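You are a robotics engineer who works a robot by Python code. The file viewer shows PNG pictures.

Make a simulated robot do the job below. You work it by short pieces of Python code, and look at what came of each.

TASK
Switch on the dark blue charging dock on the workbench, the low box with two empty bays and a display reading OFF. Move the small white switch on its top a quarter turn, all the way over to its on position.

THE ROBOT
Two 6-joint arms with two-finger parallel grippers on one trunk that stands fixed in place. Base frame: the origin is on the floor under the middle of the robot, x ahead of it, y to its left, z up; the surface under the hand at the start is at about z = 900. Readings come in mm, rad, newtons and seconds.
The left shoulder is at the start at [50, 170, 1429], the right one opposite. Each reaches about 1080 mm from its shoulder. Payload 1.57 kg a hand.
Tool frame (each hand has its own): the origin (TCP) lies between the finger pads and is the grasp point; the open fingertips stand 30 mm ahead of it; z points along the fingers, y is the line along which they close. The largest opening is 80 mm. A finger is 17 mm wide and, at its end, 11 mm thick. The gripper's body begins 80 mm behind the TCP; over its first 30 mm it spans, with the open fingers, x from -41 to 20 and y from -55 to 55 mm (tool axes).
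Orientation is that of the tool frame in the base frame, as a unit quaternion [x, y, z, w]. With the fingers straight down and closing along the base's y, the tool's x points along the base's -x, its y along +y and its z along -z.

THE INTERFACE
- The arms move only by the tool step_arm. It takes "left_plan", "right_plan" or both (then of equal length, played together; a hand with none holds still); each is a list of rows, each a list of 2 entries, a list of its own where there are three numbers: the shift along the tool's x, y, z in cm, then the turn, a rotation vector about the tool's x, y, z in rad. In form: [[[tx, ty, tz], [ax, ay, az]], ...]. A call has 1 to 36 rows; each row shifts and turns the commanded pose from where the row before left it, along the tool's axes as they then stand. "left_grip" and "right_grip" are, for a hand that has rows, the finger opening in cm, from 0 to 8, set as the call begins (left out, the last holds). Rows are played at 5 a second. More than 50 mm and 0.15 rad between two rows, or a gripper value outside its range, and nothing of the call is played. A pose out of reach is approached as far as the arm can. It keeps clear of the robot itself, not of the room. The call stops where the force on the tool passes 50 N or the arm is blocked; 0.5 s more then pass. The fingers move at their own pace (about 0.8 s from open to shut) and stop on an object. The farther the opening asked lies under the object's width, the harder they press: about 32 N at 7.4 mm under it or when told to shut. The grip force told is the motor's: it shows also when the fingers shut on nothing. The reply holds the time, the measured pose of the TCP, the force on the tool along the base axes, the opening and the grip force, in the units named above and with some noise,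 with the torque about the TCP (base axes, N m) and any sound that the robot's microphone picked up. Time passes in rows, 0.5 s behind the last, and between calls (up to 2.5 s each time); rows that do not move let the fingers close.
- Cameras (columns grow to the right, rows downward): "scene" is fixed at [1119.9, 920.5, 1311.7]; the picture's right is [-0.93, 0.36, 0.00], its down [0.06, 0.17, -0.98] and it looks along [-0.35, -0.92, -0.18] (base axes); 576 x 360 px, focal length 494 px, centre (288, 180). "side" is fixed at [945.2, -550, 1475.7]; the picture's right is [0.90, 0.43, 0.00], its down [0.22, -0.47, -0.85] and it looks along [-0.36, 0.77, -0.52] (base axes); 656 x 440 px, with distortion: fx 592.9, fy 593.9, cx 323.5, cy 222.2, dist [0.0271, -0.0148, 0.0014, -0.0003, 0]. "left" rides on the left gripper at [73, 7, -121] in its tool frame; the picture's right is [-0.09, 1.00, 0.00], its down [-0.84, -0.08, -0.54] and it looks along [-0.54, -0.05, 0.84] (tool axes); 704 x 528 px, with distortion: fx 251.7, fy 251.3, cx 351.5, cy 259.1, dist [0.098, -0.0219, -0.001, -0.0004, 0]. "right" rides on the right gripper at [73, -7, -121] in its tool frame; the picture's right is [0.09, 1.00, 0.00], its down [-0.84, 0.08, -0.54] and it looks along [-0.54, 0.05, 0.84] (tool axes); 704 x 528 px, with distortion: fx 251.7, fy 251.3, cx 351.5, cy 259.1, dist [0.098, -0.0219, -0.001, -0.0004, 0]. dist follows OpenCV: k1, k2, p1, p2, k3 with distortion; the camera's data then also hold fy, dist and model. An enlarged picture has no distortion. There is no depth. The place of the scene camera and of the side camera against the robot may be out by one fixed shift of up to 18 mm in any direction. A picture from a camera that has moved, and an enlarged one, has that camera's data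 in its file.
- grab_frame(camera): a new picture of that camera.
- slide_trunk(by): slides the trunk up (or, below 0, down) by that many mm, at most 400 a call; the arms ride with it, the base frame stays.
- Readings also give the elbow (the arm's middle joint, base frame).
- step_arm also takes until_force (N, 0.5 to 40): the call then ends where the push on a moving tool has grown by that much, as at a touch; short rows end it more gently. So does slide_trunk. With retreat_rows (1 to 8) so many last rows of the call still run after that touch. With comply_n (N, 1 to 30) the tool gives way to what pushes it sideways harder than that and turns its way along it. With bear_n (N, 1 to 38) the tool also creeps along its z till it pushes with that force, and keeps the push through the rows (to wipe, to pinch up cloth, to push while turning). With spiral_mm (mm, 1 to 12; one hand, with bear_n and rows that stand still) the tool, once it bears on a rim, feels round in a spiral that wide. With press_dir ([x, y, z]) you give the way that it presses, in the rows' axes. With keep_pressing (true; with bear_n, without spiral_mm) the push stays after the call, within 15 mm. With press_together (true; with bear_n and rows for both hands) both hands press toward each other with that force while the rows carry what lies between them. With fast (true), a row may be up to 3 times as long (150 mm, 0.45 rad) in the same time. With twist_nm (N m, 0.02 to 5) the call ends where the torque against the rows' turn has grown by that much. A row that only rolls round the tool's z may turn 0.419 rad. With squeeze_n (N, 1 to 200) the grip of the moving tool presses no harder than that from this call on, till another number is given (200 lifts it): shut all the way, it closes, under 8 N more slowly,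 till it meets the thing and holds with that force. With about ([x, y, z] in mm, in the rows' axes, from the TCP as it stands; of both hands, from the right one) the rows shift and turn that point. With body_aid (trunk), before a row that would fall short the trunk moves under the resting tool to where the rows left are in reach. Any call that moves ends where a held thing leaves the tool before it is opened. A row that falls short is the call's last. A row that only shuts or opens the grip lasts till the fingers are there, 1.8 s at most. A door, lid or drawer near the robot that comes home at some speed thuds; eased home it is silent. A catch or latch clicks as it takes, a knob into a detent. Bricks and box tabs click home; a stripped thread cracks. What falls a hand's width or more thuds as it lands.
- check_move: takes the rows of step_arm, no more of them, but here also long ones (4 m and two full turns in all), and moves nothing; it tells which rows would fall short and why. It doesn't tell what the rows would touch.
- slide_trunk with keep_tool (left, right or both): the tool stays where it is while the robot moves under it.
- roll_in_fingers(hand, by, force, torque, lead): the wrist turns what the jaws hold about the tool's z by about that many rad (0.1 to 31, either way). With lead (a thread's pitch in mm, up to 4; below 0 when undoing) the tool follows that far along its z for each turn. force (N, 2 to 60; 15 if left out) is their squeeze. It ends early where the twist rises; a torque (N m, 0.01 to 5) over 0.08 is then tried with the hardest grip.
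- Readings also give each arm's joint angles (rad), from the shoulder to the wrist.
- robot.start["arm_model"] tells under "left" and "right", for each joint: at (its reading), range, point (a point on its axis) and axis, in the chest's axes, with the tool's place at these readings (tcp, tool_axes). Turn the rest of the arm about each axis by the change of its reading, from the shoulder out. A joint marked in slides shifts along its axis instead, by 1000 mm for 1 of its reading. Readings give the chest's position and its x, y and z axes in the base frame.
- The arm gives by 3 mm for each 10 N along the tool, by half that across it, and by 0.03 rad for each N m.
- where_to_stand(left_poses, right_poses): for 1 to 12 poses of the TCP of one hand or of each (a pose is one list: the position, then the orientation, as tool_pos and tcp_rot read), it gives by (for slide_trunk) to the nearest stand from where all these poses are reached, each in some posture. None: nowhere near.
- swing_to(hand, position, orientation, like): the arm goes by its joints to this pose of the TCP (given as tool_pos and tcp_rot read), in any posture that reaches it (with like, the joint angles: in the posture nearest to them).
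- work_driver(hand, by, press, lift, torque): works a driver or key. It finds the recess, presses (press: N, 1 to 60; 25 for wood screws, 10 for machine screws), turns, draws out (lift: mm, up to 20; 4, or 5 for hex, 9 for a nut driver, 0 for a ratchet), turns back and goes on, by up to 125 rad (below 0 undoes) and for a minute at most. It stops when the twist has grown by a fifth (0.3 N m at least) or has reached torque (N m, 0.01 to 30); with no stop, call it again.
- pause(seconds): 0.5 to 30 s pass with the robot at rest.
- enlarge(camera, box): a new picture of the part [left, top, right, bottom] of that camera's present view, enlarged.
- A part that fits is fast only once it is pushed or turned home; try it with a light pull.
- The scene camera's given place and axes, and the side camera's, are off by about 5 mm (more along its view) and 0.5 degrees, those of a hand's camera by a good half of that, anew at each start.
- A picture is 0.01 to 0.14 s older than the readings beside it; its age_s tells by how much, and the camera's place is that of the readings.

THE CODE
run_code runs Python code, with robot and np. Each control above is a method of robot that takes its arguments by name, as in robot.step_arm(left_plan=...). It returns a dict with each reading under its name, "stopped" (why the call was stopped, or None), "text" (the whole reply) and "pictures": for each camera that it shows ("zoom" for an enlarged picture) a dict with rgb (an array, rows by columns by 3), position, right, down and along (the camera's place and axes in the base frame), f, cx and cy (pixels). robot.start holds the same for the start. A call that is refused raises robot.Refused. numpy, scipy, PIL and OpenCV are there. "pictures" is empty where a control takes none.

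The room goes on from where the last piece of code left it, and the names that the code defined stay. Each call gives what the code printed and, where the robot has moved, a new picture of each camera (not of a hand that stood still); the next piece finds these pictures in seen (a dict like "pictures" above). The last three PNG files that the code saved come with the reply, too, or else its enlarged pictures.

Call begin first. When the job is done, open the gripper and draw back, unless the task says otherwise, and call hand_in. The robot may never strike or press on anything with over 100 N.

Request:
begin()

```text
The code runs in /workdir/runs/start0.
clock: 0.0
left_tool_pos: [793.4, 170.2, 1207.3]
left_tcp_rot: [0.0, 1.0, 0.001, 0.001]
left_contact_force: [0.4, -0.2, -0.4]
left_moment: [-0.01, -0.01, -0.01]
left_gripper_width: 79.7
left_grasp_force: 0.1
left_joint angles: [0.0, 0.0, 0.171, 0.171, 0.0, -1.571, 0.0]
left_elbow: [693.3, 169.0, 1429.2]
right_tool_pos: [575.9, -190.1, 1207.1]
right_tcp_rot: [-0.001, 1.0, 0.0, -0.001]
right_contact_force: [-0.5, 0.0, 0.2]
right_moment: [-0.01, 0.06, -0.01]
right_gripper_width: 80.0
right_grasp_force: 0.1
right_joint angles: [0.037, 0.0, 0.072, 0.052, 0.0, -1.571, -0.037]
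right_elbow: [474.4, -186.1, 1429.8]
trunk travel left (down, up): [-934.0, 36.0]
chest position: [2.4, -0.3, 1428.1]
chest axes: [[1.0, 0.0, -0.0015], [0.0, 1.0, 0.0], [0.0015, 0.0, 1.0]]
at 0 s; pictures: scene, right, left, side
```

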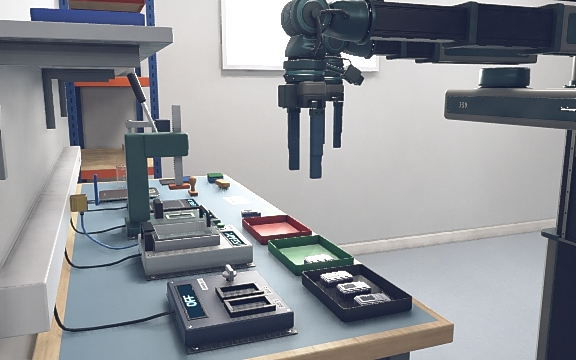

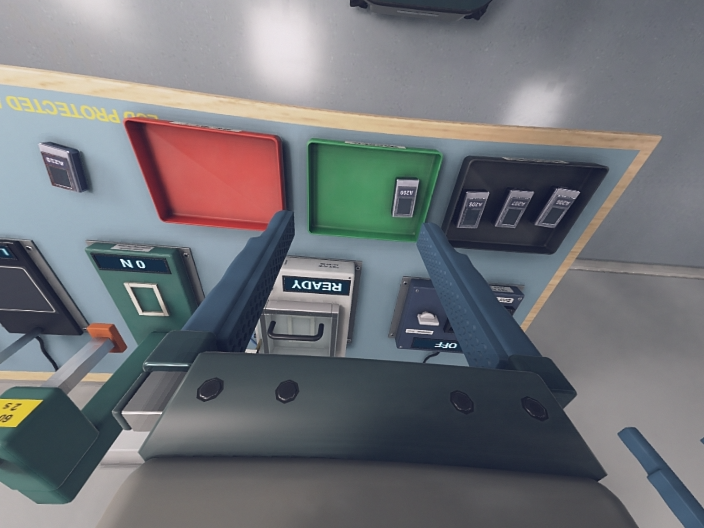

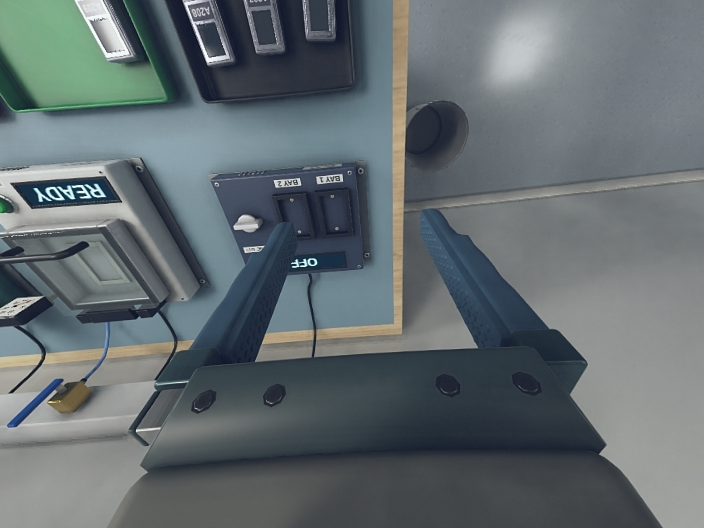

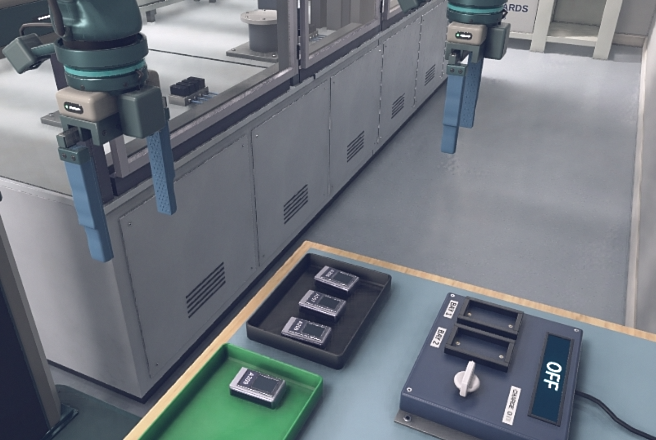

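```python
import numpy as np
from PIL import Image
print(robot.start.keys())
for k,p in robot.start['pictures'].items():
    print(k,{a:(np.round(b,3) if a!='rgb' and not isinstance(b,str) else None) for a,b in p.items()})
z1=robot.enlarge(camera='side',box=[420,330,560,440])
z2=robot.enlarge(camera='left',box=[200,170,310,280])
z3=robot.enlarge(camera='scene',box=[180,245,280,320])
for z in (z1,z2,z3):
    print(z['text'])
print(robot.start['arm_model'])
```

```text
dict_keys(['stopped', 'text', 'clock', 'left_tool_pos', 'left_tcp_rot', 'left_contact_force', 'left_moment', 'left_gripper_width', 'left_grasp_force', 'left_joint angles', 'left_elbow', 'right_tool_pos', 'right_tcp_rot', 'right_contact_force', 'right_moment', 'right_gripper_width', 'right_grasp_force', 'right_joint angles', 'right_elbow', 'trunk travel left (down, up)', 'chest position', 'chest axes', 'pictures', 'arm_model'])
scene {'position': array([1119.9,  920.5, 1311.7]), 'right': array([-0.933,  0.36 ,  0.   ]), 'down': array([ 0.064,  0.166, -0.984]), 'along': array([-0.355, -0.918, -0.177]), 'f': np.float64(494.5), 'cx': np.float64(288.0), 'cy': np.float64(180.0), 'age_s': np.float64(0.031), 'rgb': None}
right {'position': array([ 503. , -196.8, 1329.3]), 'right': array([-0.091,  0.996, -0.001]), 'down': array([0.838, 0.077, 0.54 ]), 'along': array([ 0.538,  0.048, -0.842]), 'f': np.float64(251.7), 'cx': np.float64(351.5), 'cy': np.float64(259.1), 'fy': np.float64(251.3), 'dist': array([ 0.098, -0.022, -0.001, -0.   ,  0.   ]), 'model': None, 'age_s': np.float64(0.041), 'rgb': None}
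left {'position': array([ 719.5,  176.3, 1328.7]), 'right': array([0.09 , 0.996, 0.002]), 'down': array([ 0.838, -0.077,  0.54 ]), 'along': array([ 0.538, -0.048, -0.842]), 'f': np.float64(251.7), 'cx': np.float64(351.5), 'cy': np.float64(259.1), 'fy': np.float64(251.3), 'dist': array([ 0.098, -0.022, -0.001, -0.   ,  0.   ]), 'model': None, 'age_s': np.float64(0.035), 'rgb': None}
side {'position': array([ 945.2, -550. , 1475.7]), 'right': array([0.904, 0.426, 0.   ]), 'down': array([ 0.221, -0.47 , -0.855]), 'along': array([-0.364,  0.773, -0.519]), 'f': np.float64(592.9), 'cx': np.float64(323.5), 'cy': np.float64(222.2), 'fy': np.float64(593.9), 'dist': array([ 0.027, -0.015,  0.001, -0.   ,  0.   ]), 'model': None, 'age_s': np.float64(0.041), 'rgb': None}
4.06 times; it has an f, cx and cy of its own
4.82 times; it has an f, cx and cy of its own
4.80 times; it has an f, cx and cy of its own
{'left': {'at': [-0.00017, 0.0, 0.17087, 0.17087, -0.00052, -1.5701, 0.0007], 'range': [[-1.8675, 1.8675], [0.0, 0.0], [0.0, 0.24435], [0.0, 0.24435], [-2.86234, 2.86234], [-2.00713, 2.00713], [-3.00197, 3.00197]], 'point': [[48.1, 170.0, -109.2], [47.9, 170.0, 0.8], [498.8, 170.0, 1.5], [689.7, 170.0, 1.7], [689.7, 170.0, 1.7], [789.7, 169.9, 1.9], [789.8, 170.0, -63.1]], 'axis': [[-0.0015, 0.0, 1.0], [0.0, 0.0, 0.0], [1.0, -0.0001, 0.0015], [1.0, -0.0001, 0.0015], [-1.0, 0.0001, -0.0015], [-0.0001, -1.0, -0.0005], [-0.0022, -0.0005, 1.0]], 'slides': [False, False, True, True, False, False, False], 'tcp': [790.2, 170.0, -218.1], 'tool_axes': [[-1.0, -0.0005, -0.0022], [-0.0005, 1.0, 0.0005], [0.0022, 0.0005, -1.0]]}, 'right': {'at': [0.03735, 0.00017, 0.07208, 0.05219, 0.0, -1.57027, -0.03735], 'range': [[-1.8675, 1.8675], [0.0, 0.0], [0.0, 0.24435], [0.0, 0.24435], [-2.86234, 2.86234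], [-2.00713, 2.00713], [-3.00197, 3.00197]], 'point': [[48.1, -170.0, -109.2], [47.9, -170.0, 0.8], [399.7, -183.1, 1.3], [471.9, -185.8, 1.4], [471.9, -185.8, 1.4], [571.8, -189.5, 1.6], [571.9, -189.5, -63.4]], 'axis': [[0.0015, 0.0, -1.0], [0.0, 0.0, 0.0], [0.9993, -0.0373, 0.0015], [0.9993, -0.0373, 0.0015], [0.9993, -0.0373, 0.0015], [-0.0373, -0.9993, 0.0], [0.0019, -0.0001, -1.0]], 'slides': [False, False, True, True, False, False, False], 'tcp': [572.2, -189.5, -218.4], 'tool_axes': [[-1.0, 0.0, -0.0019], [0.0, 1.0, -0.0001], [0.0019, -0.0001, -1.0]]}}
at 0 s; pictures: 002_zoom.png, 003_zoom.png, 004_zoom.png
```

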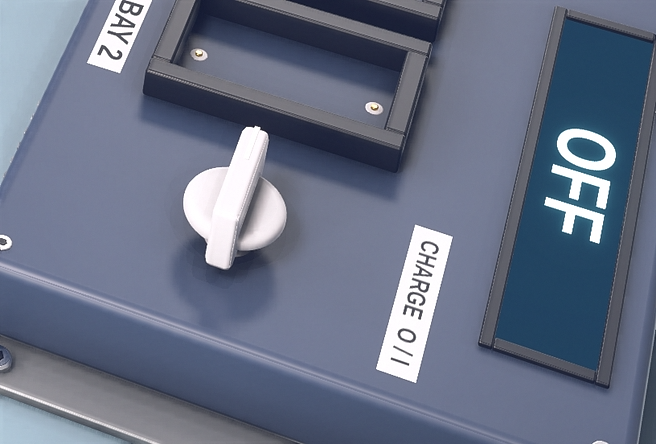

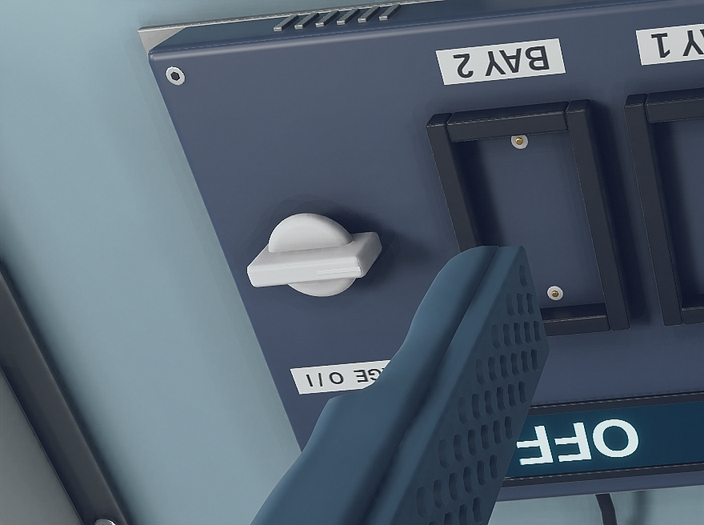

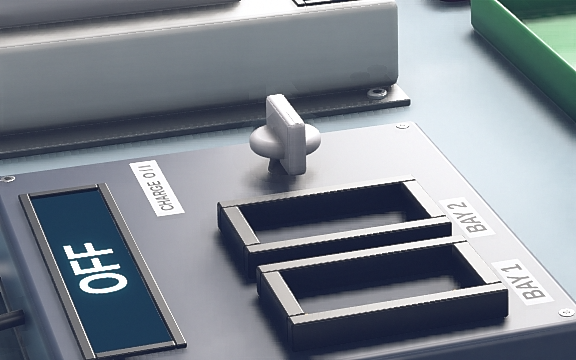

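```python
import cv2
from scipy.spatial.transform import Rotation as R
np.set_printoptions(suppress=True,precision=3)
def ray(p,u,v):
    f=p['f']; fy=p.get('fy',f)
    if p.get('dist') is not None and np.any(p['dist']):
        K=np.array([[f,0,p['cx']],[0,fy,p['cy']],[0,0,1]])
        x,y=cv2.undistortPoints(np.array([[[u,v]]],float),K,np.array(p['dist'],float)).ravel()
    else:
        x=(u-p['cx'])/f;y=(v-p['cy'])/fy
    d=np.array(p['along'])+x*np.array(p['right'])+y*np.array(p['down'])
    return np.array(p['position'],float),d/np.linalg.norm(d)
def tri(rs):
    A=np.zeros((3,3));b=np.zeros(3)
    for o,d in rs:
        M=np.eye(3)-np.outer(d,d);A+=M;b+=M@o
    X=np.linalg.solve(A,b)
    return X,[round(float(np.linalg.norm(np.cross(X-o,d))),1) for o,d in rs]
def onz(r,z):
    o,d=r; return o+d*(z-o[2])/d[2]
def proj(p,X):
    d=np.array(X,float)-np.array(p['position'])
    c=np.array([d@p['right'],d@p['down'],d@p['along']])
    f=p['f']; fy=p.get('fy',f)
    K=np.array([[f,0,p['cx']],[0,fy,p['cy']],[0,0,1]])
    dist=np.array(p['dist'],float) if p.get('dist') is not None else np.zeros(5)
    return cv2.projectPoints(c.reshape(1,1,3),np.zeros(3),np.zeros(3),K,dist)[0].ravel()
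Zs,Zl,Zc=[z['pictures']['zoom'] for z in (z1,z2,z3)]
print({k:v for k,v in Zl.items() if k!='rgb'})
print('bar top mid',tri([ray(Zs,237,193),ray(Zl,305,270),ray(Zc,286,110)]))
print('bar top +y',tri([ray(Zs,256,130),ray(Zl,361,268),ray(Zc,298,124)]))
print('bar top -y',tri([ray(Zs,218,256),ray(Zl,249,274),ray(Zc,274,96)]))
print('screw',tri([ray(Zs,4,242),ray(Zl,175,75),ray(Zc,402,126)]))
print('pin',tri([ray(Zs,199,54),ray(Zl,519,142)]))
print('pin',tri([ray(Zs,374,107),ray(Zl,555,293)]))
```

```text
{'position': array([ 719.5,  176.3, 1328.7]), 'right': array([0.09 , 0.996, 0.002]), 'down': array([ 0.838, -0.077,  0.54 ]), 'along': array([ 0.538, -0.048, -0.842]), 'f': 1214.1, 'cx': 804.6, 'cy': 424.1, 'age_s': 0.035}
bar top mid (array([883.918, -14.136, 952.645]), [3.4, 5.0, 5.3])
bar top +y (array([883.778,   8.222, 956.018]), [2.2, 3.7, 4.3])
bar top -y (array([884.294, -36.44 , 949.995]), [4.4, 6.2, 6.3])
screw (array([822.514, -43.695, 929.541]), [0.7, 3.7, 4.0])
pin (array([853.817,  65.974, 924.654]), [0.2, 0.2])
pin (array([911.403,  66.473, 924.337]), [0.8, 0.8])
at 0 s; pictures: none, as the robot has not moved
```

```python
P=robot.start['pictures']
for nm,uv,z in [('green',(308,139),925),('green',(441,151),925),('green',(420,241),925),('green',(309,234),925),('red',(125,119),925),('red',(283,138),925),('edge',(300,105),900),('edge',(660,135),900),('tester',(285,257),950),('tester',(358,262),950)]:
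    print(nm,onz(ray(P['right'],*uv),z))
for nm,uv,z in [('tester',(130,158),950),('tester',(190,298),950),('dock',(212,175),928),('dock',(357,163),928),('dock',(360,268),928)]:
    print(nm,onz(ray(P['left'],*uv),z))
for k in ('scene','side'):
    Image.fromarray(P[k]['rgb']).resize((P[k]['rgb'].shape[1]*2,P[k]['rgb'].shape[0]*2),Image.LANCZOS).save(k+'.png')
```

```text
green [ 562.991 -254.288  925.   ]
green [561.984 -60.122 925.   ]
green [711.243 -53.495 925.   ]
green [ 715.21  -253.994  925.   ]
red [ 568.13  -494.151  925.   ]
red [ 565.514 -289.609  925.   ]
edge [ 525.247 -268.4    900.   ]
edge [526.596 249.453 900.   ]
tester [ 751.825 -292.509  950.   ]
tester [ 750.553 -162.698  950.   ]
tester [ 773.188 -127.686  950.   ]
tester [1021.68  -159.655  950.   ]
dock [805.959 -42.618 928.   ]
dock [805.465 177.41  928.   ]
dock [997.655 168.165 928.   ]
at 0 s; pictures: scene.png, side.png
```

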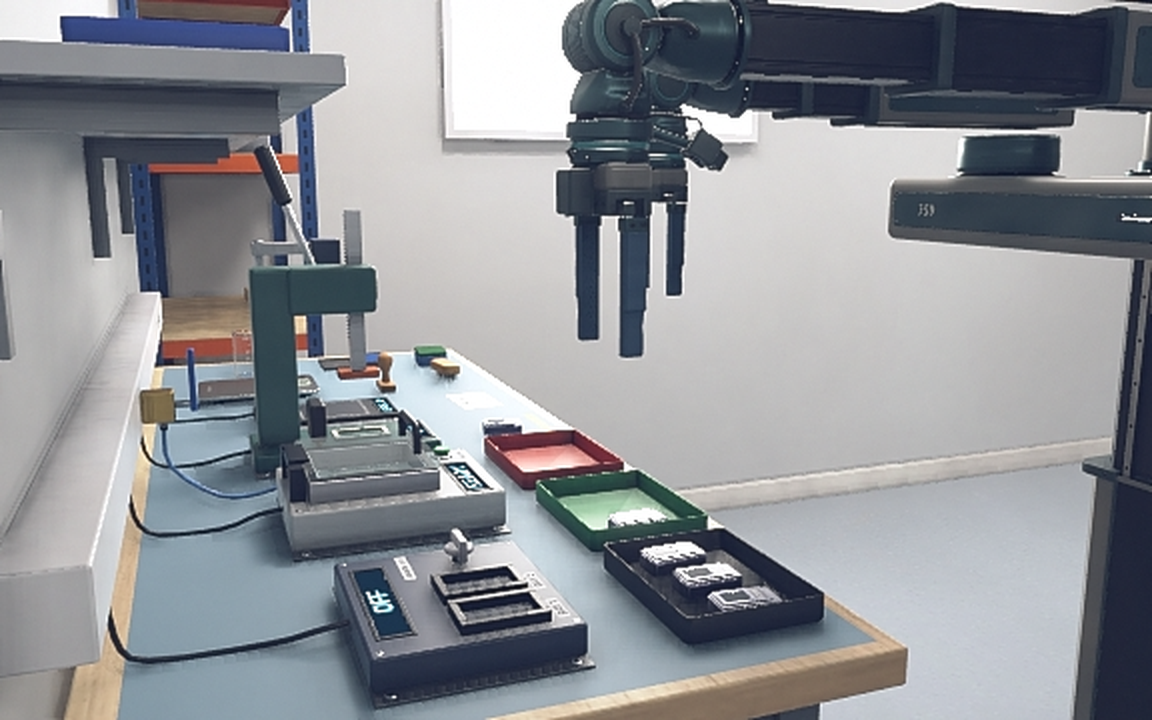

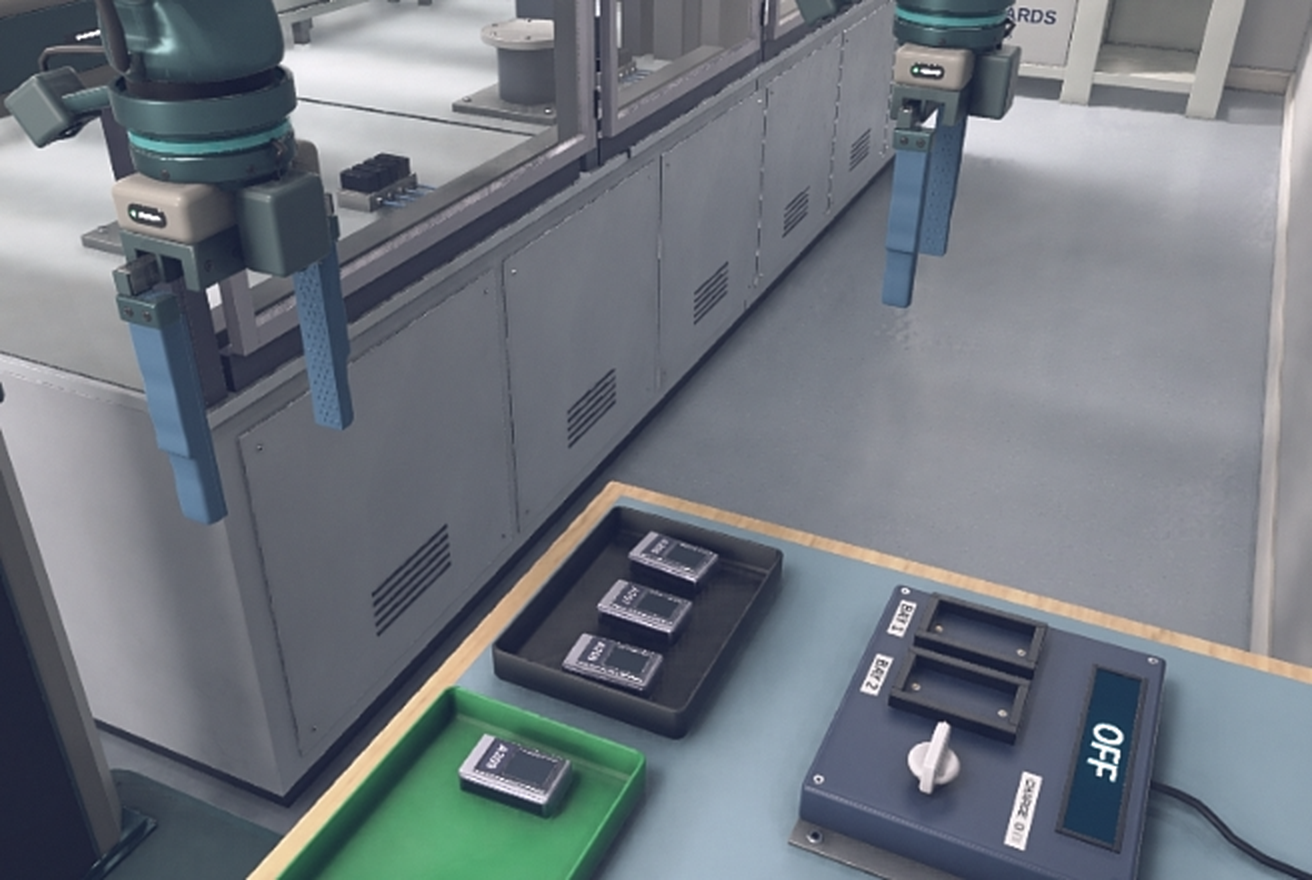

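```python
last=dict(robot.start)
def upd(r):
    for k,v in r.items():
        if k!='pictures': last[k]=v
    return r
def pose(h): return np.array(last[h+'_tool_pos'],float),R.from_quat(last[h+'_tcp_rot'])
R0=R.from_quat([0,1,0,0])
def Ryaw(deg): return R.from_euler('z',deg,degrees=True)*R0
def plan(h,p1,R1,step=25,astep=0.1,hold=0):
    p0,Ra=pose(h); p1=np.array(p1,float)
    rv=(Ra.inv()*R1).as_rotvec()
    n=max(1,int(np.ceil(max(np.linalg.norm(p1-p0)/step,np.linalg.norm(rv)/astep))))
    rows=[];Rc=Ra
    for i in range(n):
        rows.append([list(map(float,Rc.inv().apply((p1-p0)/n)/10)),list(map(float,rv/n))])
        Rc=Rc*R.from_rotvec(rv/n)
    return rows+[[[0,0,0],[0,0,0]]]*hold
def go(h,p1,R1,step=25,astep=0.1,hold=0,grip=None,**kw):
    a={h+'_plan':plan(h,p1,R1,step,astep,hold)}
    if grip is not None: a[h+'_grip']=grip
    r=upd(robot.step_arm(**a,**kw)); return r
print(robot.check_move(right_plan=plan('right',[470,-230,1207],R0))['text'])
print(robot.check_move(left_plan=plan('left',[884,-14,1207],R0))['text'])
print(robot.check_move(left_plan=plan('left',[884,-14,1207],Ryaw(90)))['text'])
print(robot.where_to_stand(left_poses=[[884,-14,970]+list(Ryaw(a).as_quat()) for a in (0,45,90)])['text'])
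```

```text
every row is in reach
every row is in reach
every row is in reach
by: None
at 0 s; pictures: scene, side
```

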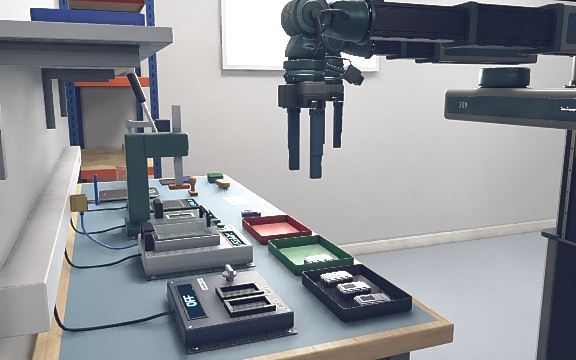

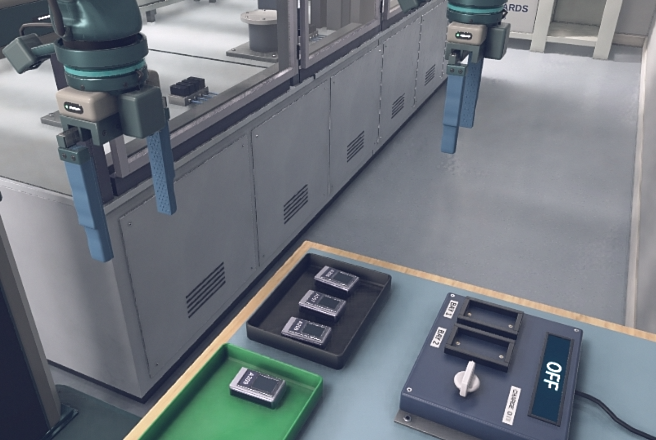

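```python
for h in ('left','right'):
  for z in (1207,1100,970):
    for a in (0,90,-90):
        r=robot.where_to_stand(**{h+'_poses':[[884,-14,z]+[float(x) for x in Ryaw(a).as_quat()]]})
        print(h,z,a,r['text'])
print(robot.check_move(left_plan=plan('left',[884,-14,970],Ryaw(90)))['text'])
print(robot.check_move(left_plan=plan('left',[884,-14,1150],Ryaw(90)))['text'])
```

```text
left 1207 0 by: None
left 1207 90 by: None
left 1207 -90 by: None
left 1100 0 by: None
left 1100 90 by: None
left 1100 -90 by: None
left 970 0 by: None
left 970 90 by: None
left 970 -90 by: None
right 1207 0 by: None
right 1207 90 by: None
right 1207 -90 by: None
right 1100 0 by: None
right 1100 90 by: None
right 1100 -90 by: None
right 970 0 by: None
right 970 90 by: None
right 970 -90 by: None
left hand would fall short: row 1, 2, 3, 4, 5, 6, 7, 8, 9, 10, 11, 12, 13, 14, 15, 16 (row 1: the arm can't take that pose from this posture; short by 19.0 mm and 0.087 rad; no clear posture reaches the last pose from here; with body_aid the robot looks for a place from which the rows are in reach)
left hand would fall short: row 1, 2, 3, 4, 5, 6, 7, 8, 9, 10, 11, 12, 13, 14, 15, 16 (row 1: the arm can't take that pose from this posture; short by 7.0 mm and 0.052 rad; no clear posture reaches the last pose from here; with body_aid the robot looks for a place from which the rows are in reach)
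at 0 s; pictures: scene, side
```

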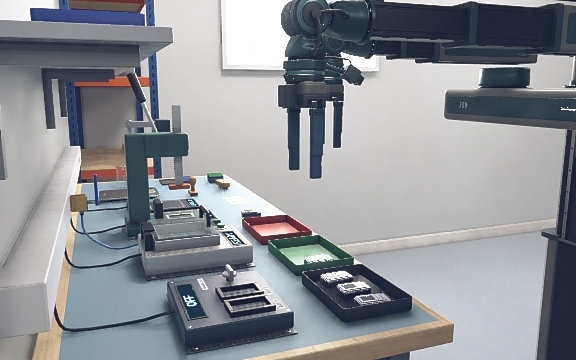

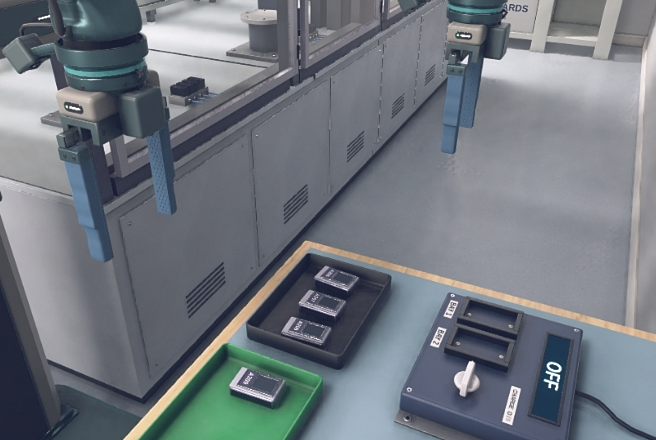

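```python
r=go('right',[470,-230,1207],R0); print(r['text'])
r=go('left',[884,-14,1207],R0); print(r['text'])
```

```text
clock: 1.5
left_tool_pos: [793.4, 169.9, 1207.5]
left_tcp_rot: [0.0, 1.0, 0.001, 0.0]
left_contact_force: [0.3, -0.1, -1.0]
left_moment: [0.01, 0.0, 0.03]
left_gripper_width: 79.7
left_grasp_force: 0.1
left_joint angles: [0.0, 0.0, 0.171, 0.171, 0.0, -1.571, 0.002]
left_elbow: [694.6, 171.2, 1427.7]
right_tool_pos: [468.2, -229.0, 1207.3]
right_tcp_rot: [-0.001, 1.0, 0.001, 0.0]
right_contact_force: [-0.8, 0.2, -0.4]
right_moment: [0.03, 0.0, 0.01]
right_gripper_width: 80.0
right_grasp_force: 0.0
right_joint angles: [0.141, 0.0, 0.019, 0.002, 0.002, -1.571, -0.141]
right_elbow: [369.5, -213.2, 1430.4]
right joints allow a turn about the tool's z of: [3.142, -2.793]
trunk travel left (down, up): [-934.0, 36.0]
chest position: [2.0, -0.4, 1428.1]
chest axes: [[1.0, 0.0001, -0.0012], [-0.0001, 1.0, 0.0001], [0.0012, -0.0001, 1.0]]
clock: 3.9
left_tool_pos: [883.2, -13.3, 1207.5]
left_tcp_rot: [0.0, 1.0, 0.002, 0.0]
left_contact_force: [0.3, 0.7, 0.4]
left_moment: [-0.04, 0.01, 0.03]
left_gripper_width: 79.7
left_grasp_force: 0.0
left_joint angles: [-0.216, 0.0, 0.225, 0.225, -0.002, -1.571, 0.218]
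left_elbow: [783.8, 7.8, 1431.0]
right_tool_pos: [468.5, -229.2, 1207.1]
right_tcp_rot: [-0.001, 1.0, 0.0, -0.001]
right_contact_force: [-0.6, 0.0, 0.7]
right_moment: [0.0, 0.03, 0.01]
right_gripper_width: 80.0
right_grasp_force: 0.0
right_joint angles: [0.14, 0.0, 0.019, 0.002, 0.0, -1.571, -0.14]
right_elbow: [370.6, -213.0, 1429.2]
left joints allow a turn about the tool's z of: [3.142, -2.793]
trunk travel left (down, up): [-934.0, 36.0]
chest position: [2.3, -0.7, 1428.1]
chest axes: [[1.0, 0.0, -0.0014], [0.0, 1.0, 0.0003], [0.0014, -0.0003, 1.0]]
at 4 s; pictures: scene, right, left, side
```

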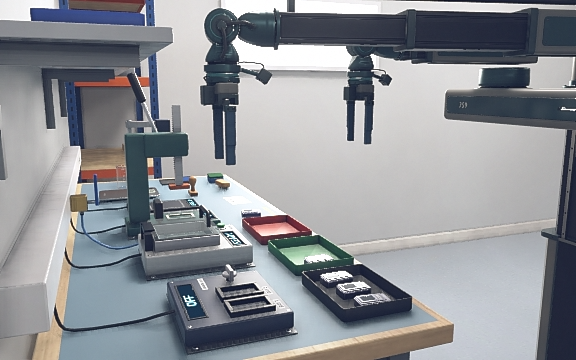

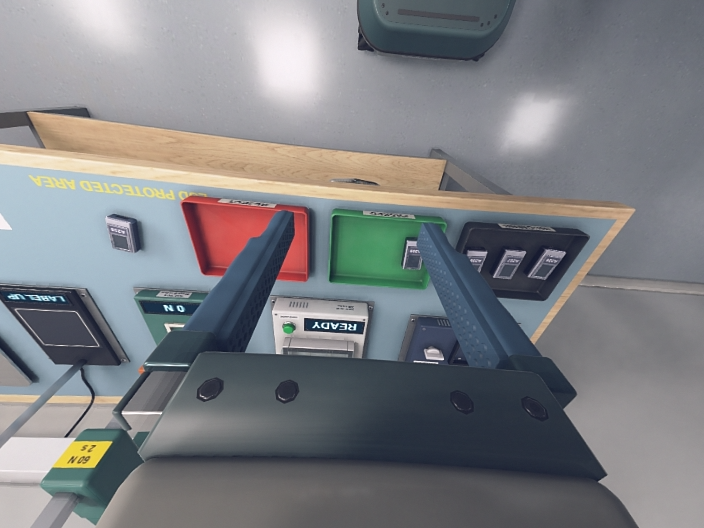

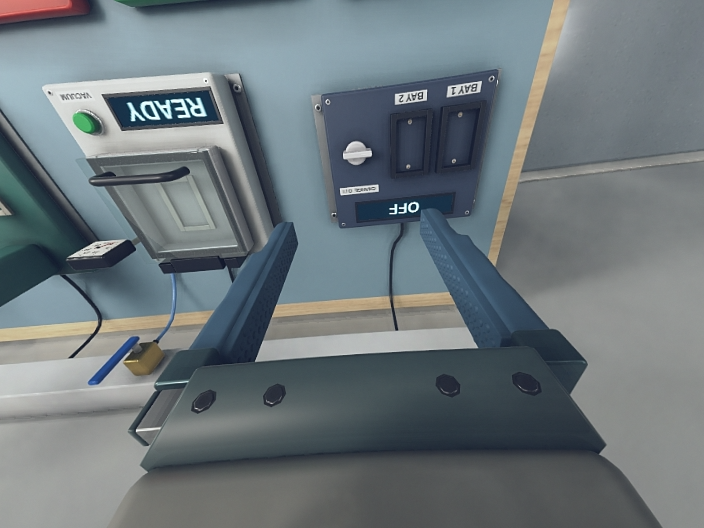

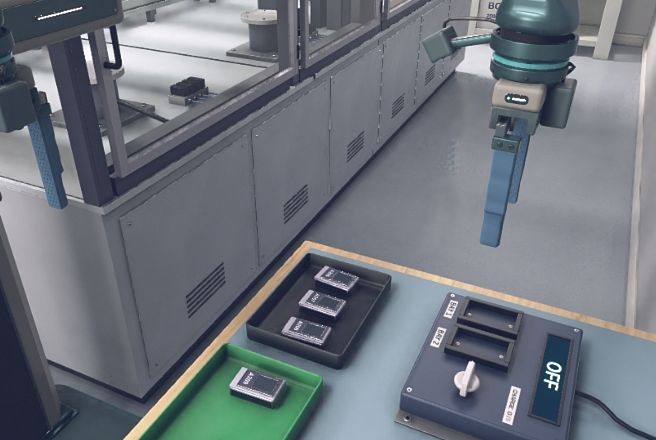

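```python
ZA=robot.enlarge(camera='left',box=[300,90,440,210])['pictures']['zoom']
r=upd(robot.slide_trunk(by=-140)); print(r['text'])
p=robot.grab_frame(camera='left')['pictures']['left']
u,v=proj(p,[884,-14,950]);print(u,v)
ZB=robot.enlarge(camera='left',box=[int(u-70),int(v-55),int(u+70),int(v+55)])['pictures']['zoom']
```

```text
clock: 6.1
left_tool_pos: [883.8, -13.8, 1066.4]
left_tcp_rot: [0.0, 1.0, 0.002, 0.0]
left_contact_force: [-0.8, 0.1, -0.5]
left_moment: [0.01, 0.04, 0.0]
left_gripper_width: 79.7
left_grasp_force: 0.0
left_joint angles: [-0.216, 0.0, 0.227, 0.227, 0.0, -1.571, 0.216]
left_elbow: [784.4, 11.1, 1289.2]
right_tool_pos: [468.6, -229.2, 1067.2]
right_tcp_rot: [-0.001, 1.0, 0.0, -0.001]
right_contact_force: [0.3, -0.6, -1.1]
right_moment: [0.03, -0.02, -0.01]
right_gripper_width: 80.0
right_grasp_force: 0.2
right_joint angles: [0.14, 0.0, 0.019, 0.002, 0.0, -1.571, -0.14]
right_elbow: [367.3, -217.2, 1286.3]
trunk travel left (down, up): [-794.0, 176.0]
chest position: [3.3, -0.8, 1288.6]
chest axes: [[1.0, 0.0, -0.0014], [0.0, 1.0, 0.0004], [0.0014, -0.0004, 1.0]]
351.26473195562613 189.09690808636026
at 6 s; pictures: scene, right, left, side, 034_zoom.png, 037_zoom.png
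```

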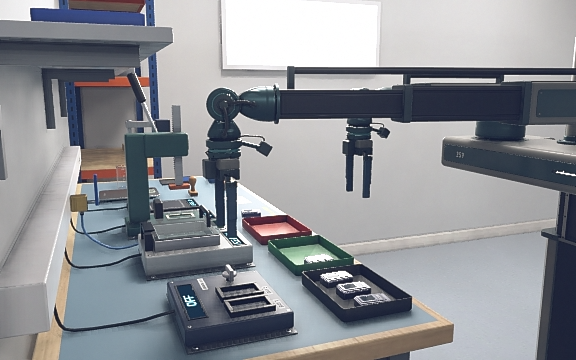

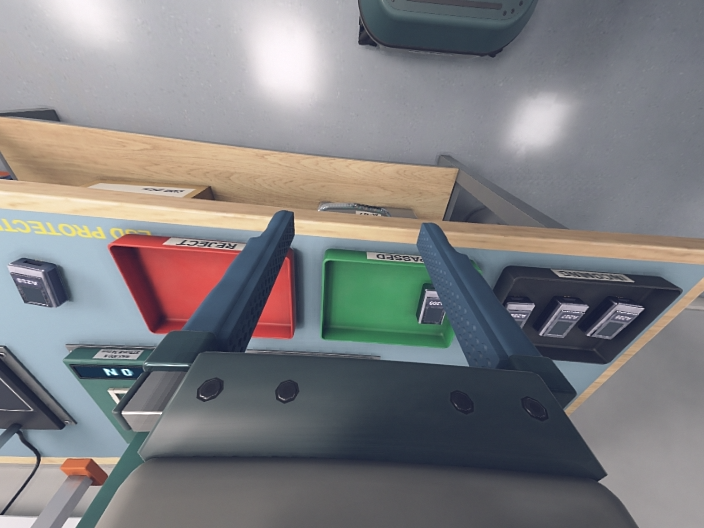

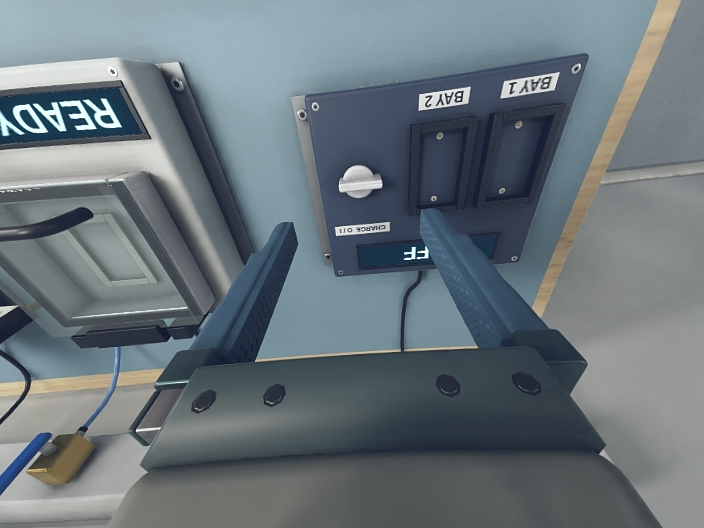

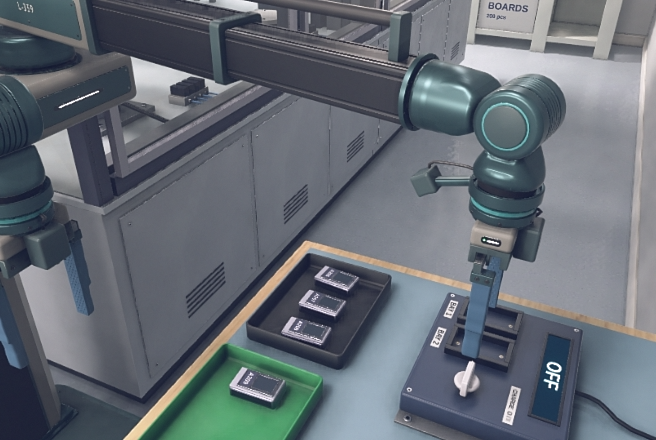

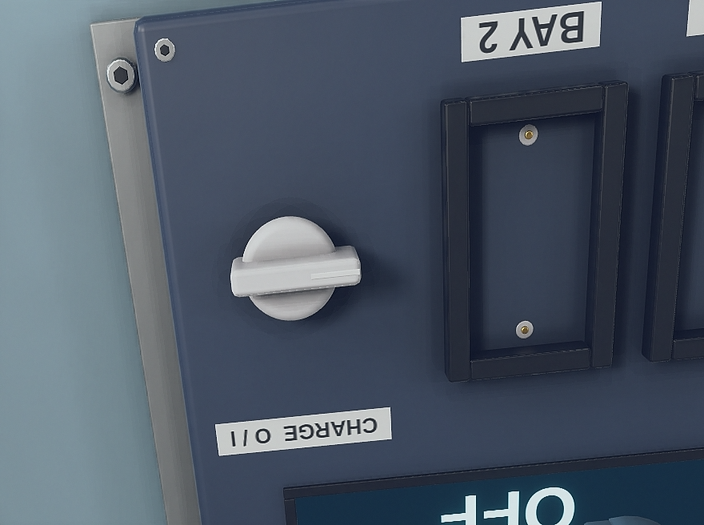

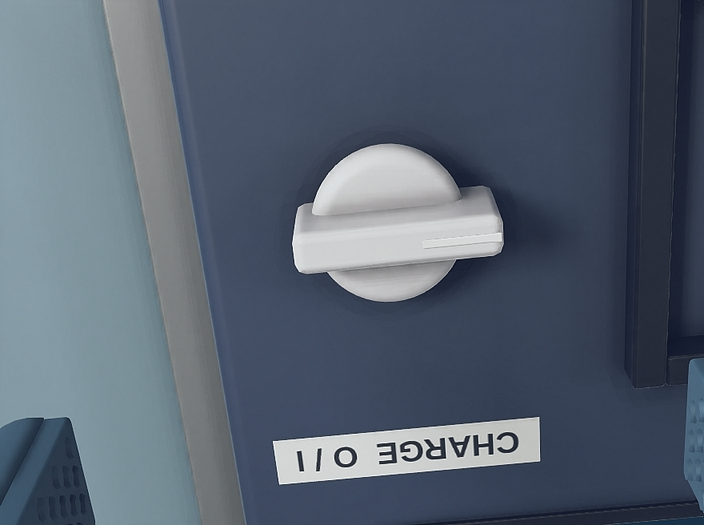

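```python
print('ptr inner',tri([ray(Zl,316,271),ray(ZA,311,276),ray(ZB,424,244)]))
print('ptr outer',tri([ray(Zl,360,268),ray(ZA,360,272),ray(ZB,502,237)]))
print('label corner',tri([ray(Zl,290,368),ray(ZA,215,424),ray(ZB,273,441)]))
r=go('left',[884,-10,1066.5],Ryaw(90),hold=2); print(r['text'])
p=robot.grab_frame(camera='left')['pictures']['left']
u,v=proj(p,[884,-10,950]);print(u,v)
ZC=robot.enlarge(camera='left',box=[int(u-70),int(v-55),int(u+70),int(v+55)])['pictures']['zoom']
```

```text
ptr inner (array([878.988,  -0.173, 962.343]), [0.1, 0.5, 0.4])
ptr outer (array([879.385,  14.319, 961.592]), [0.1, 0.6, 0.6])
label corner (array([929.198, -35.921, 933.821]), [0.2, 0.5, 0.6])
clock: 9.9
left_tool_pos: [884.1, -9.9, 1067.7]
left_tcp_rot: [-0.707, 0.707, -0.002, 0.0]
left_contact_force: [-0.3, 0.5, -0.7]
left_mean force: [-0.04, -0.36, -0.14]
left_moment: [0.0, -0.02, 0.0]
left_gripper_width: 79.7
left_grasp_force: 0.1
left_joint angles: [-0.211, 0.0, 0.225, 0.225, 0.003, -1.564, 1.782]
left_elbow: [783.2, 12.8, 1290.0]
right_tool_pos: [468.8, -229.1, 1067.1]
right_tcp_rot: [-0.001, 1.0, 0.0, -0.001]
right_contact_force: [-0.5, -0.5, 0.5]
right_mean force: [0.03, 0.29, 0.2]
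right_moment: [-0.01, 0.01, 0.02]
right_gripper_width: 80.0
right_grasp_force: 0.1
right_joint angles: [0.14, 0.0, 0.019, 0.002, 0.0, -1.571, -0.14]
right_elbow: [367.3, -217.2, 1286.3]
left joints allow a turn about the tool's z of: [4.712, -1.222]
trunk travel left (down, up): [-794.0, 176.0]
chest position: [3.4, -0.8, 1288.6]
chest axes: [[1.0, 0.0, -0.0015], [0.0, 1.0, 0.0004], [0.0015, -0.0004, 1.0]]
349.94319371597874 188.61956658419354
at 10 s; pictures: scene, left, side, 041_zoom.png
```

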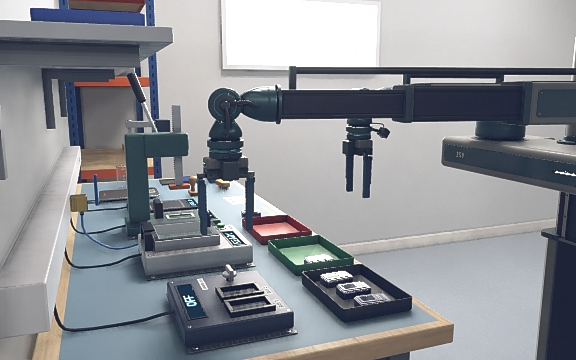

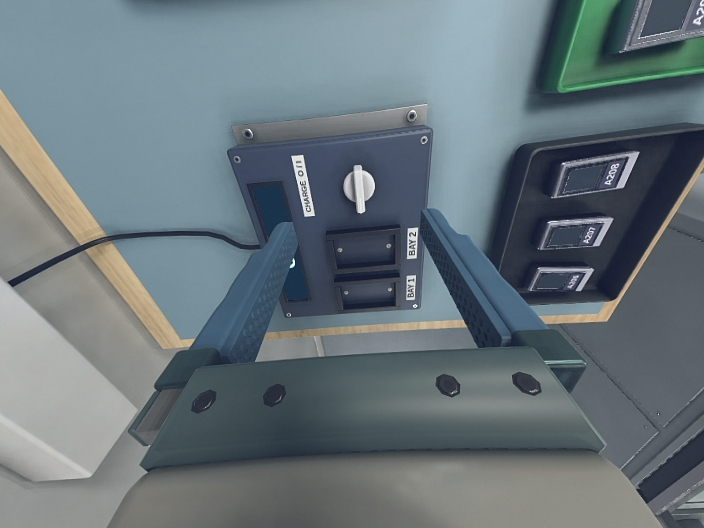

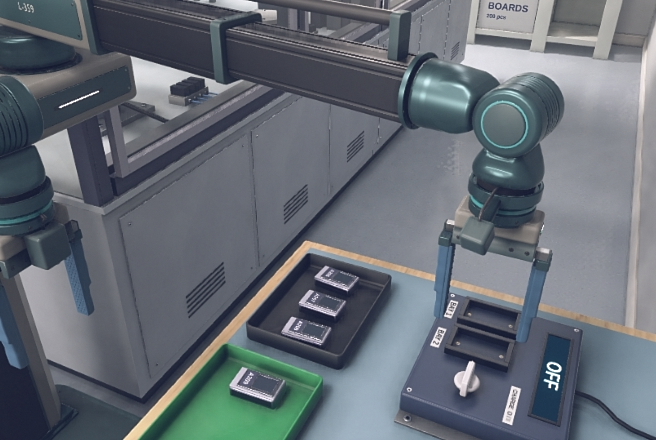

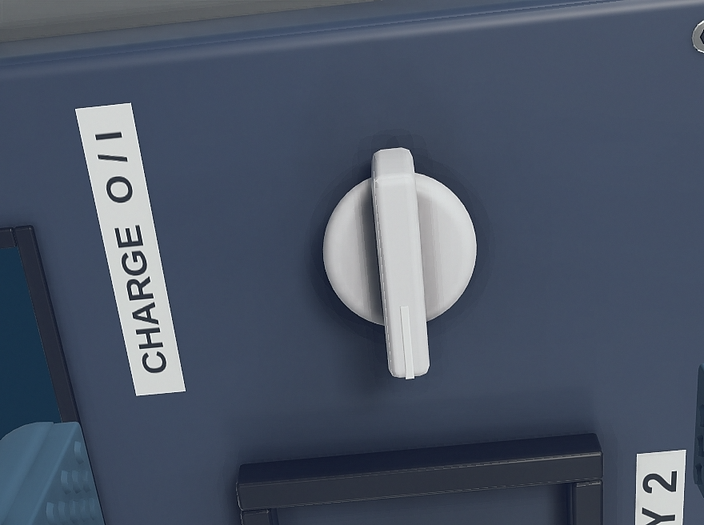

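```python
print('ptr inner',tri([ray(Zl,316,271),ray(ZA,311,276),ray(ZB,424,244),ray(ZC,405,307)]))
print('ptr outer',tri([ray(Zl,360,268),ray(ZA,360,272),ray(ZB,502,237),ray(ZC,410,378)]))
print('tail top',tri([ray(Zl,249,277),ray(ZA,232,282),ray(ZB,296,253),ray(ZC,394,183)]))
print('disc ctr',tri([ray(Zl,312,255),ray(ZA,290,268),ray(ZB,386,223),ray(ZC,400,249)]))
print('label corner',tri([ray(Zl,290,368),ray(ZA,215,424),ray(ZB,273,441),ray(ZC,131,103)]))
print('label corner',tri([ray(ZA,390,407),ray(ZB,540,417),ray(ZC,186,391)]))
print('bay corner',tri([ray(ZA,449,381),ray(ZB,636,387),ray(ZC,238,482)]))
for z in (950,962):
    print(z,[onz(ray(ZC,*uv),z) for uv in [(323,249),(477,249),(376,230),(418,230)]])
```

```text
ptr inner (array([878.245,  -1.077, 961.126]), [1.2, 1.8, 1.1, 3.9])
ptr outer (array([878.493,  13.517, 960.679]), [1.4, 1.9, 0.9, 4.0])
tail top (array([878.208, -24.491, 960.691]), [1.6, 1.4, 0.7, 3.5])
disc ctr (array([878.257,  -7.581, 946.381]), [1.5, 2.1, 0.7, 4.0])
label corner (array([929.014, -37.138, 931.614]), [1.5, 1.8, 0.9, 3.9])
label corner (array([928.467,  23.703, 930.497]), [1.9, 1.4, 3.2])
bay corner (array([918.7  ,  42.793, 940.249]), [1.8, 1.6, 3.4])
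950 [array([890.185, -12.852, 950.   ]), array([860.358, -10.095, 950.   ]), array([879.593, -15.564, 950.   ]), array([871.525, -14.818, 950.   ])]
962 [array([889.407, -16.354, 962.   ]), array([861.079, -13.735, 962.   ]), array([879.347, -18.929, 962.   ]), array([871.685, -18.22 , 962.   ])]
at 10 s; pictures: none, as the robot has not moved
```

```python
from scipy.optimize import least_squares
obs={
'pin':[(Zl,316,271),(ZA,311,276),(ZB,424,244),(ZC,405,307)],
'pout':[(Zl,360,268),(ZA,360,272),(ZB,502,237),(ZC,410,378)],
'tail':[(Zl,249,277),(ZA,232,282),(ZB,296,253),(ZC,394,183)],
'disc':[(Zl,312,255),(ZA,290,268),(ZB,386,223),(ZC,400,249)],
'l1':[(Zl,290,368),(ZA,215,424),(ZB,273,441),(ZC,131,103)],
'l2':[(ZA,390,407),(ZB,540,417),(ZC,186,391)],
'l3':[(Zl,296,394),(ZA,219,456),(ZB,279,485),(ZC,75,109)],
'l4':[(ZA,392,439),(ZB,540,461),(ZC,136,396)],
}
def corr(p,c):
    M=np.array([p['right'],p['down'],p['along']],float).T
    M2=M@R.from_rotvec(c[3:6]).as_matrix()
    q=dict(p);q['position']=np.array(p['position'])+M@c[:3];q['right'],q['down'],q['along']=M2.T
    return q
def fit(obs):
    names=list(obs)
    X0=np.array([tri([ray(*o) for o in obs[n]])[0] for n in names])
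    def res(x):
        c=x[:6];X=x[6:].reshape(-1,3);out=list(c[:3]/3)+list(c[3:]/0.005)
        for n,Xi in zip(names,X):
            for p,u,v in obs[n]:
                o,d=ray(corr(p,c),u,v);out+=list(np.cross(Xi-o,d)/0.8)
        return np.array(out)
    s=least_squares(res,np.r_[np.zeros(6),X0.ravel()],x_scale=np.r_[1,1,1,.003,.003,.003,np.ones(X0.size)])
    c=s.x[:6];print('corr',c[:3],np.degrees(c[3:]))
    for n in names: print(n,tri([ray(corr(p,c),u,v) for p,u,v in obs[n]]))
    return c
cc=fit(obs)
ZF=robot.enlarge(camera='left',box=[260,170,460,280])['pictures']['zoom']
tp,tR=pose('left')
for s in (-1,1):
    for x in (-8.5,8.5):
        X=tp+tR.apply([x,s*40,30]);print(s,x,proj(ZF,X),proj(corr(ZF,cc),X))
```

```text
corr [-2.151  1.424  0.871] [ 0.223 -0.244 -0.171]
pin (array([878.711,  -3.921, 963.27 ]), [0.2, 0.2, 0.2, 0.2])
pout (array([878.975,  10.537, 962.688]), [0.1, 0.3, 0.2, 0.4])
tail (array([878.646, -27.107, 963.031]), [0.2, 0.3, 0.2, 0.3])
disc (array([878.703, -10.419, 948.582]), [0.2, 0.5, 0.2, 0.3])
l1 (array([928.779, -39.691, 934.612]), [0.1, 0.2, 0.2, 0.1])
l2 (array([928.221,  20.245, 934.732]), [0.1, 0.3, 0.1])
l3 (array([939.268, -39.732, 936.345]), [0.4, 0.5, 0.5, 0.3])
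l4 (array([939.446,  20.452, 934.263]), [0.3, 0.6, 0.3])
-1 -8.5 [109.459 333.221] [123.832 328.516]
-1 8.5 [ 88.891 252.432] [104.089 246.965]
1 -8.5 [527.791 298.881] [544.584 294.941]
1 8.5 [530.6   214.053] [548.308 209.203]
at 10 s; pictures: 043_zoom.png
```

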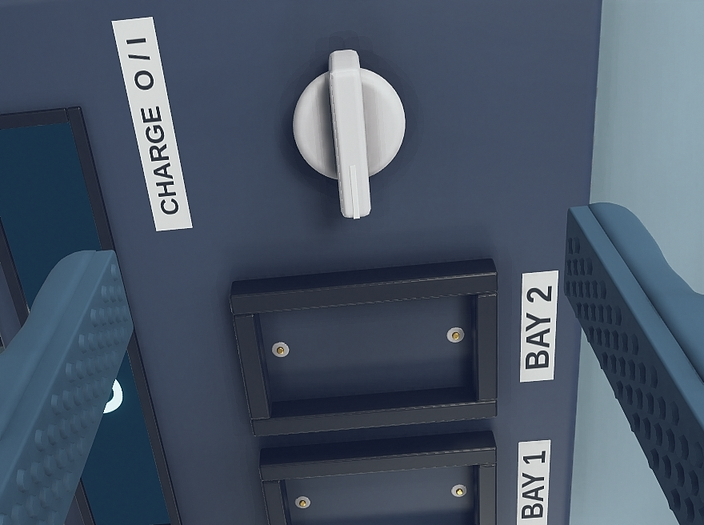

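```python
r=go('left',[879.5,-9.5,1067],Ryaw(90),hold=4,grip=2.6); print(r['left_tool_pos'],r['left_tcp_rot'],r['left_gripper_width'])
r=upd(robot.slide_trunk(by=-62,until_force=5)); print(r['text'])
ZD=robot.enlarge(camera='left',box=[285,160,425,270])['pictures']['zoom']
S1=robot.enlarge(camera='side',box=[420,320,530,410])['pictures']['zoom']
S2=robot.enlarge(camera='scene',box=[190,240,275,300])['pictures']['zoom']
```

```text
[878.9, -9.3, 1066.2] [-0.707, 0.707, 0.0, -0.001] 26.0
clock: 15.8
left_tool_pos: [877.8, -8.6, 1005.5]
left_tcp_rot: [-0.707, 0.707, 0.0, -0.001]
left_contact_force: [0.6, -0.1, 0.0]
left_moment: [-0.03, 0.01, 0.04]
left_gripper_width: 26.0
left_grasp_force: 0.0
left_joint angles: [-0.213, 0.0, 0.223, 0.223, 0.002, -1.573, 1.782]
left_elbow: [778.5, 12.8, 1227.1]
right_tool_pos: [468.8, -228.9, 1005.8]
right_tcp_rot: [-0.001, 1.0, 0.0, -0.001]
right_contact_force: [0.0, 0.1, -0.6]
right_moment: [0.0, -0.02, -0.02]
right_gripper_width: 80.0
right_grasp_force: 0.1
right_joint angles: [0.14, 0.0, 0.019, 0.002, 0.0, -1.571, -0.14]
right_elbow: [369.3, -216.8, 1228.2]
trunk travel left (down, up): [-732.0, 238.0]
chest position: [2.3, -0.4, 1226.7]
chest axes: [[1.0, 0.0, -0.0015], [0.0, 1.0, 0.0004], [0.0015, -0.0004, 1.0]]
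at 16 s; pictures: scene, right, left, side, 046_zoom.png, 047_zoom.png, 048_zoom.png
```

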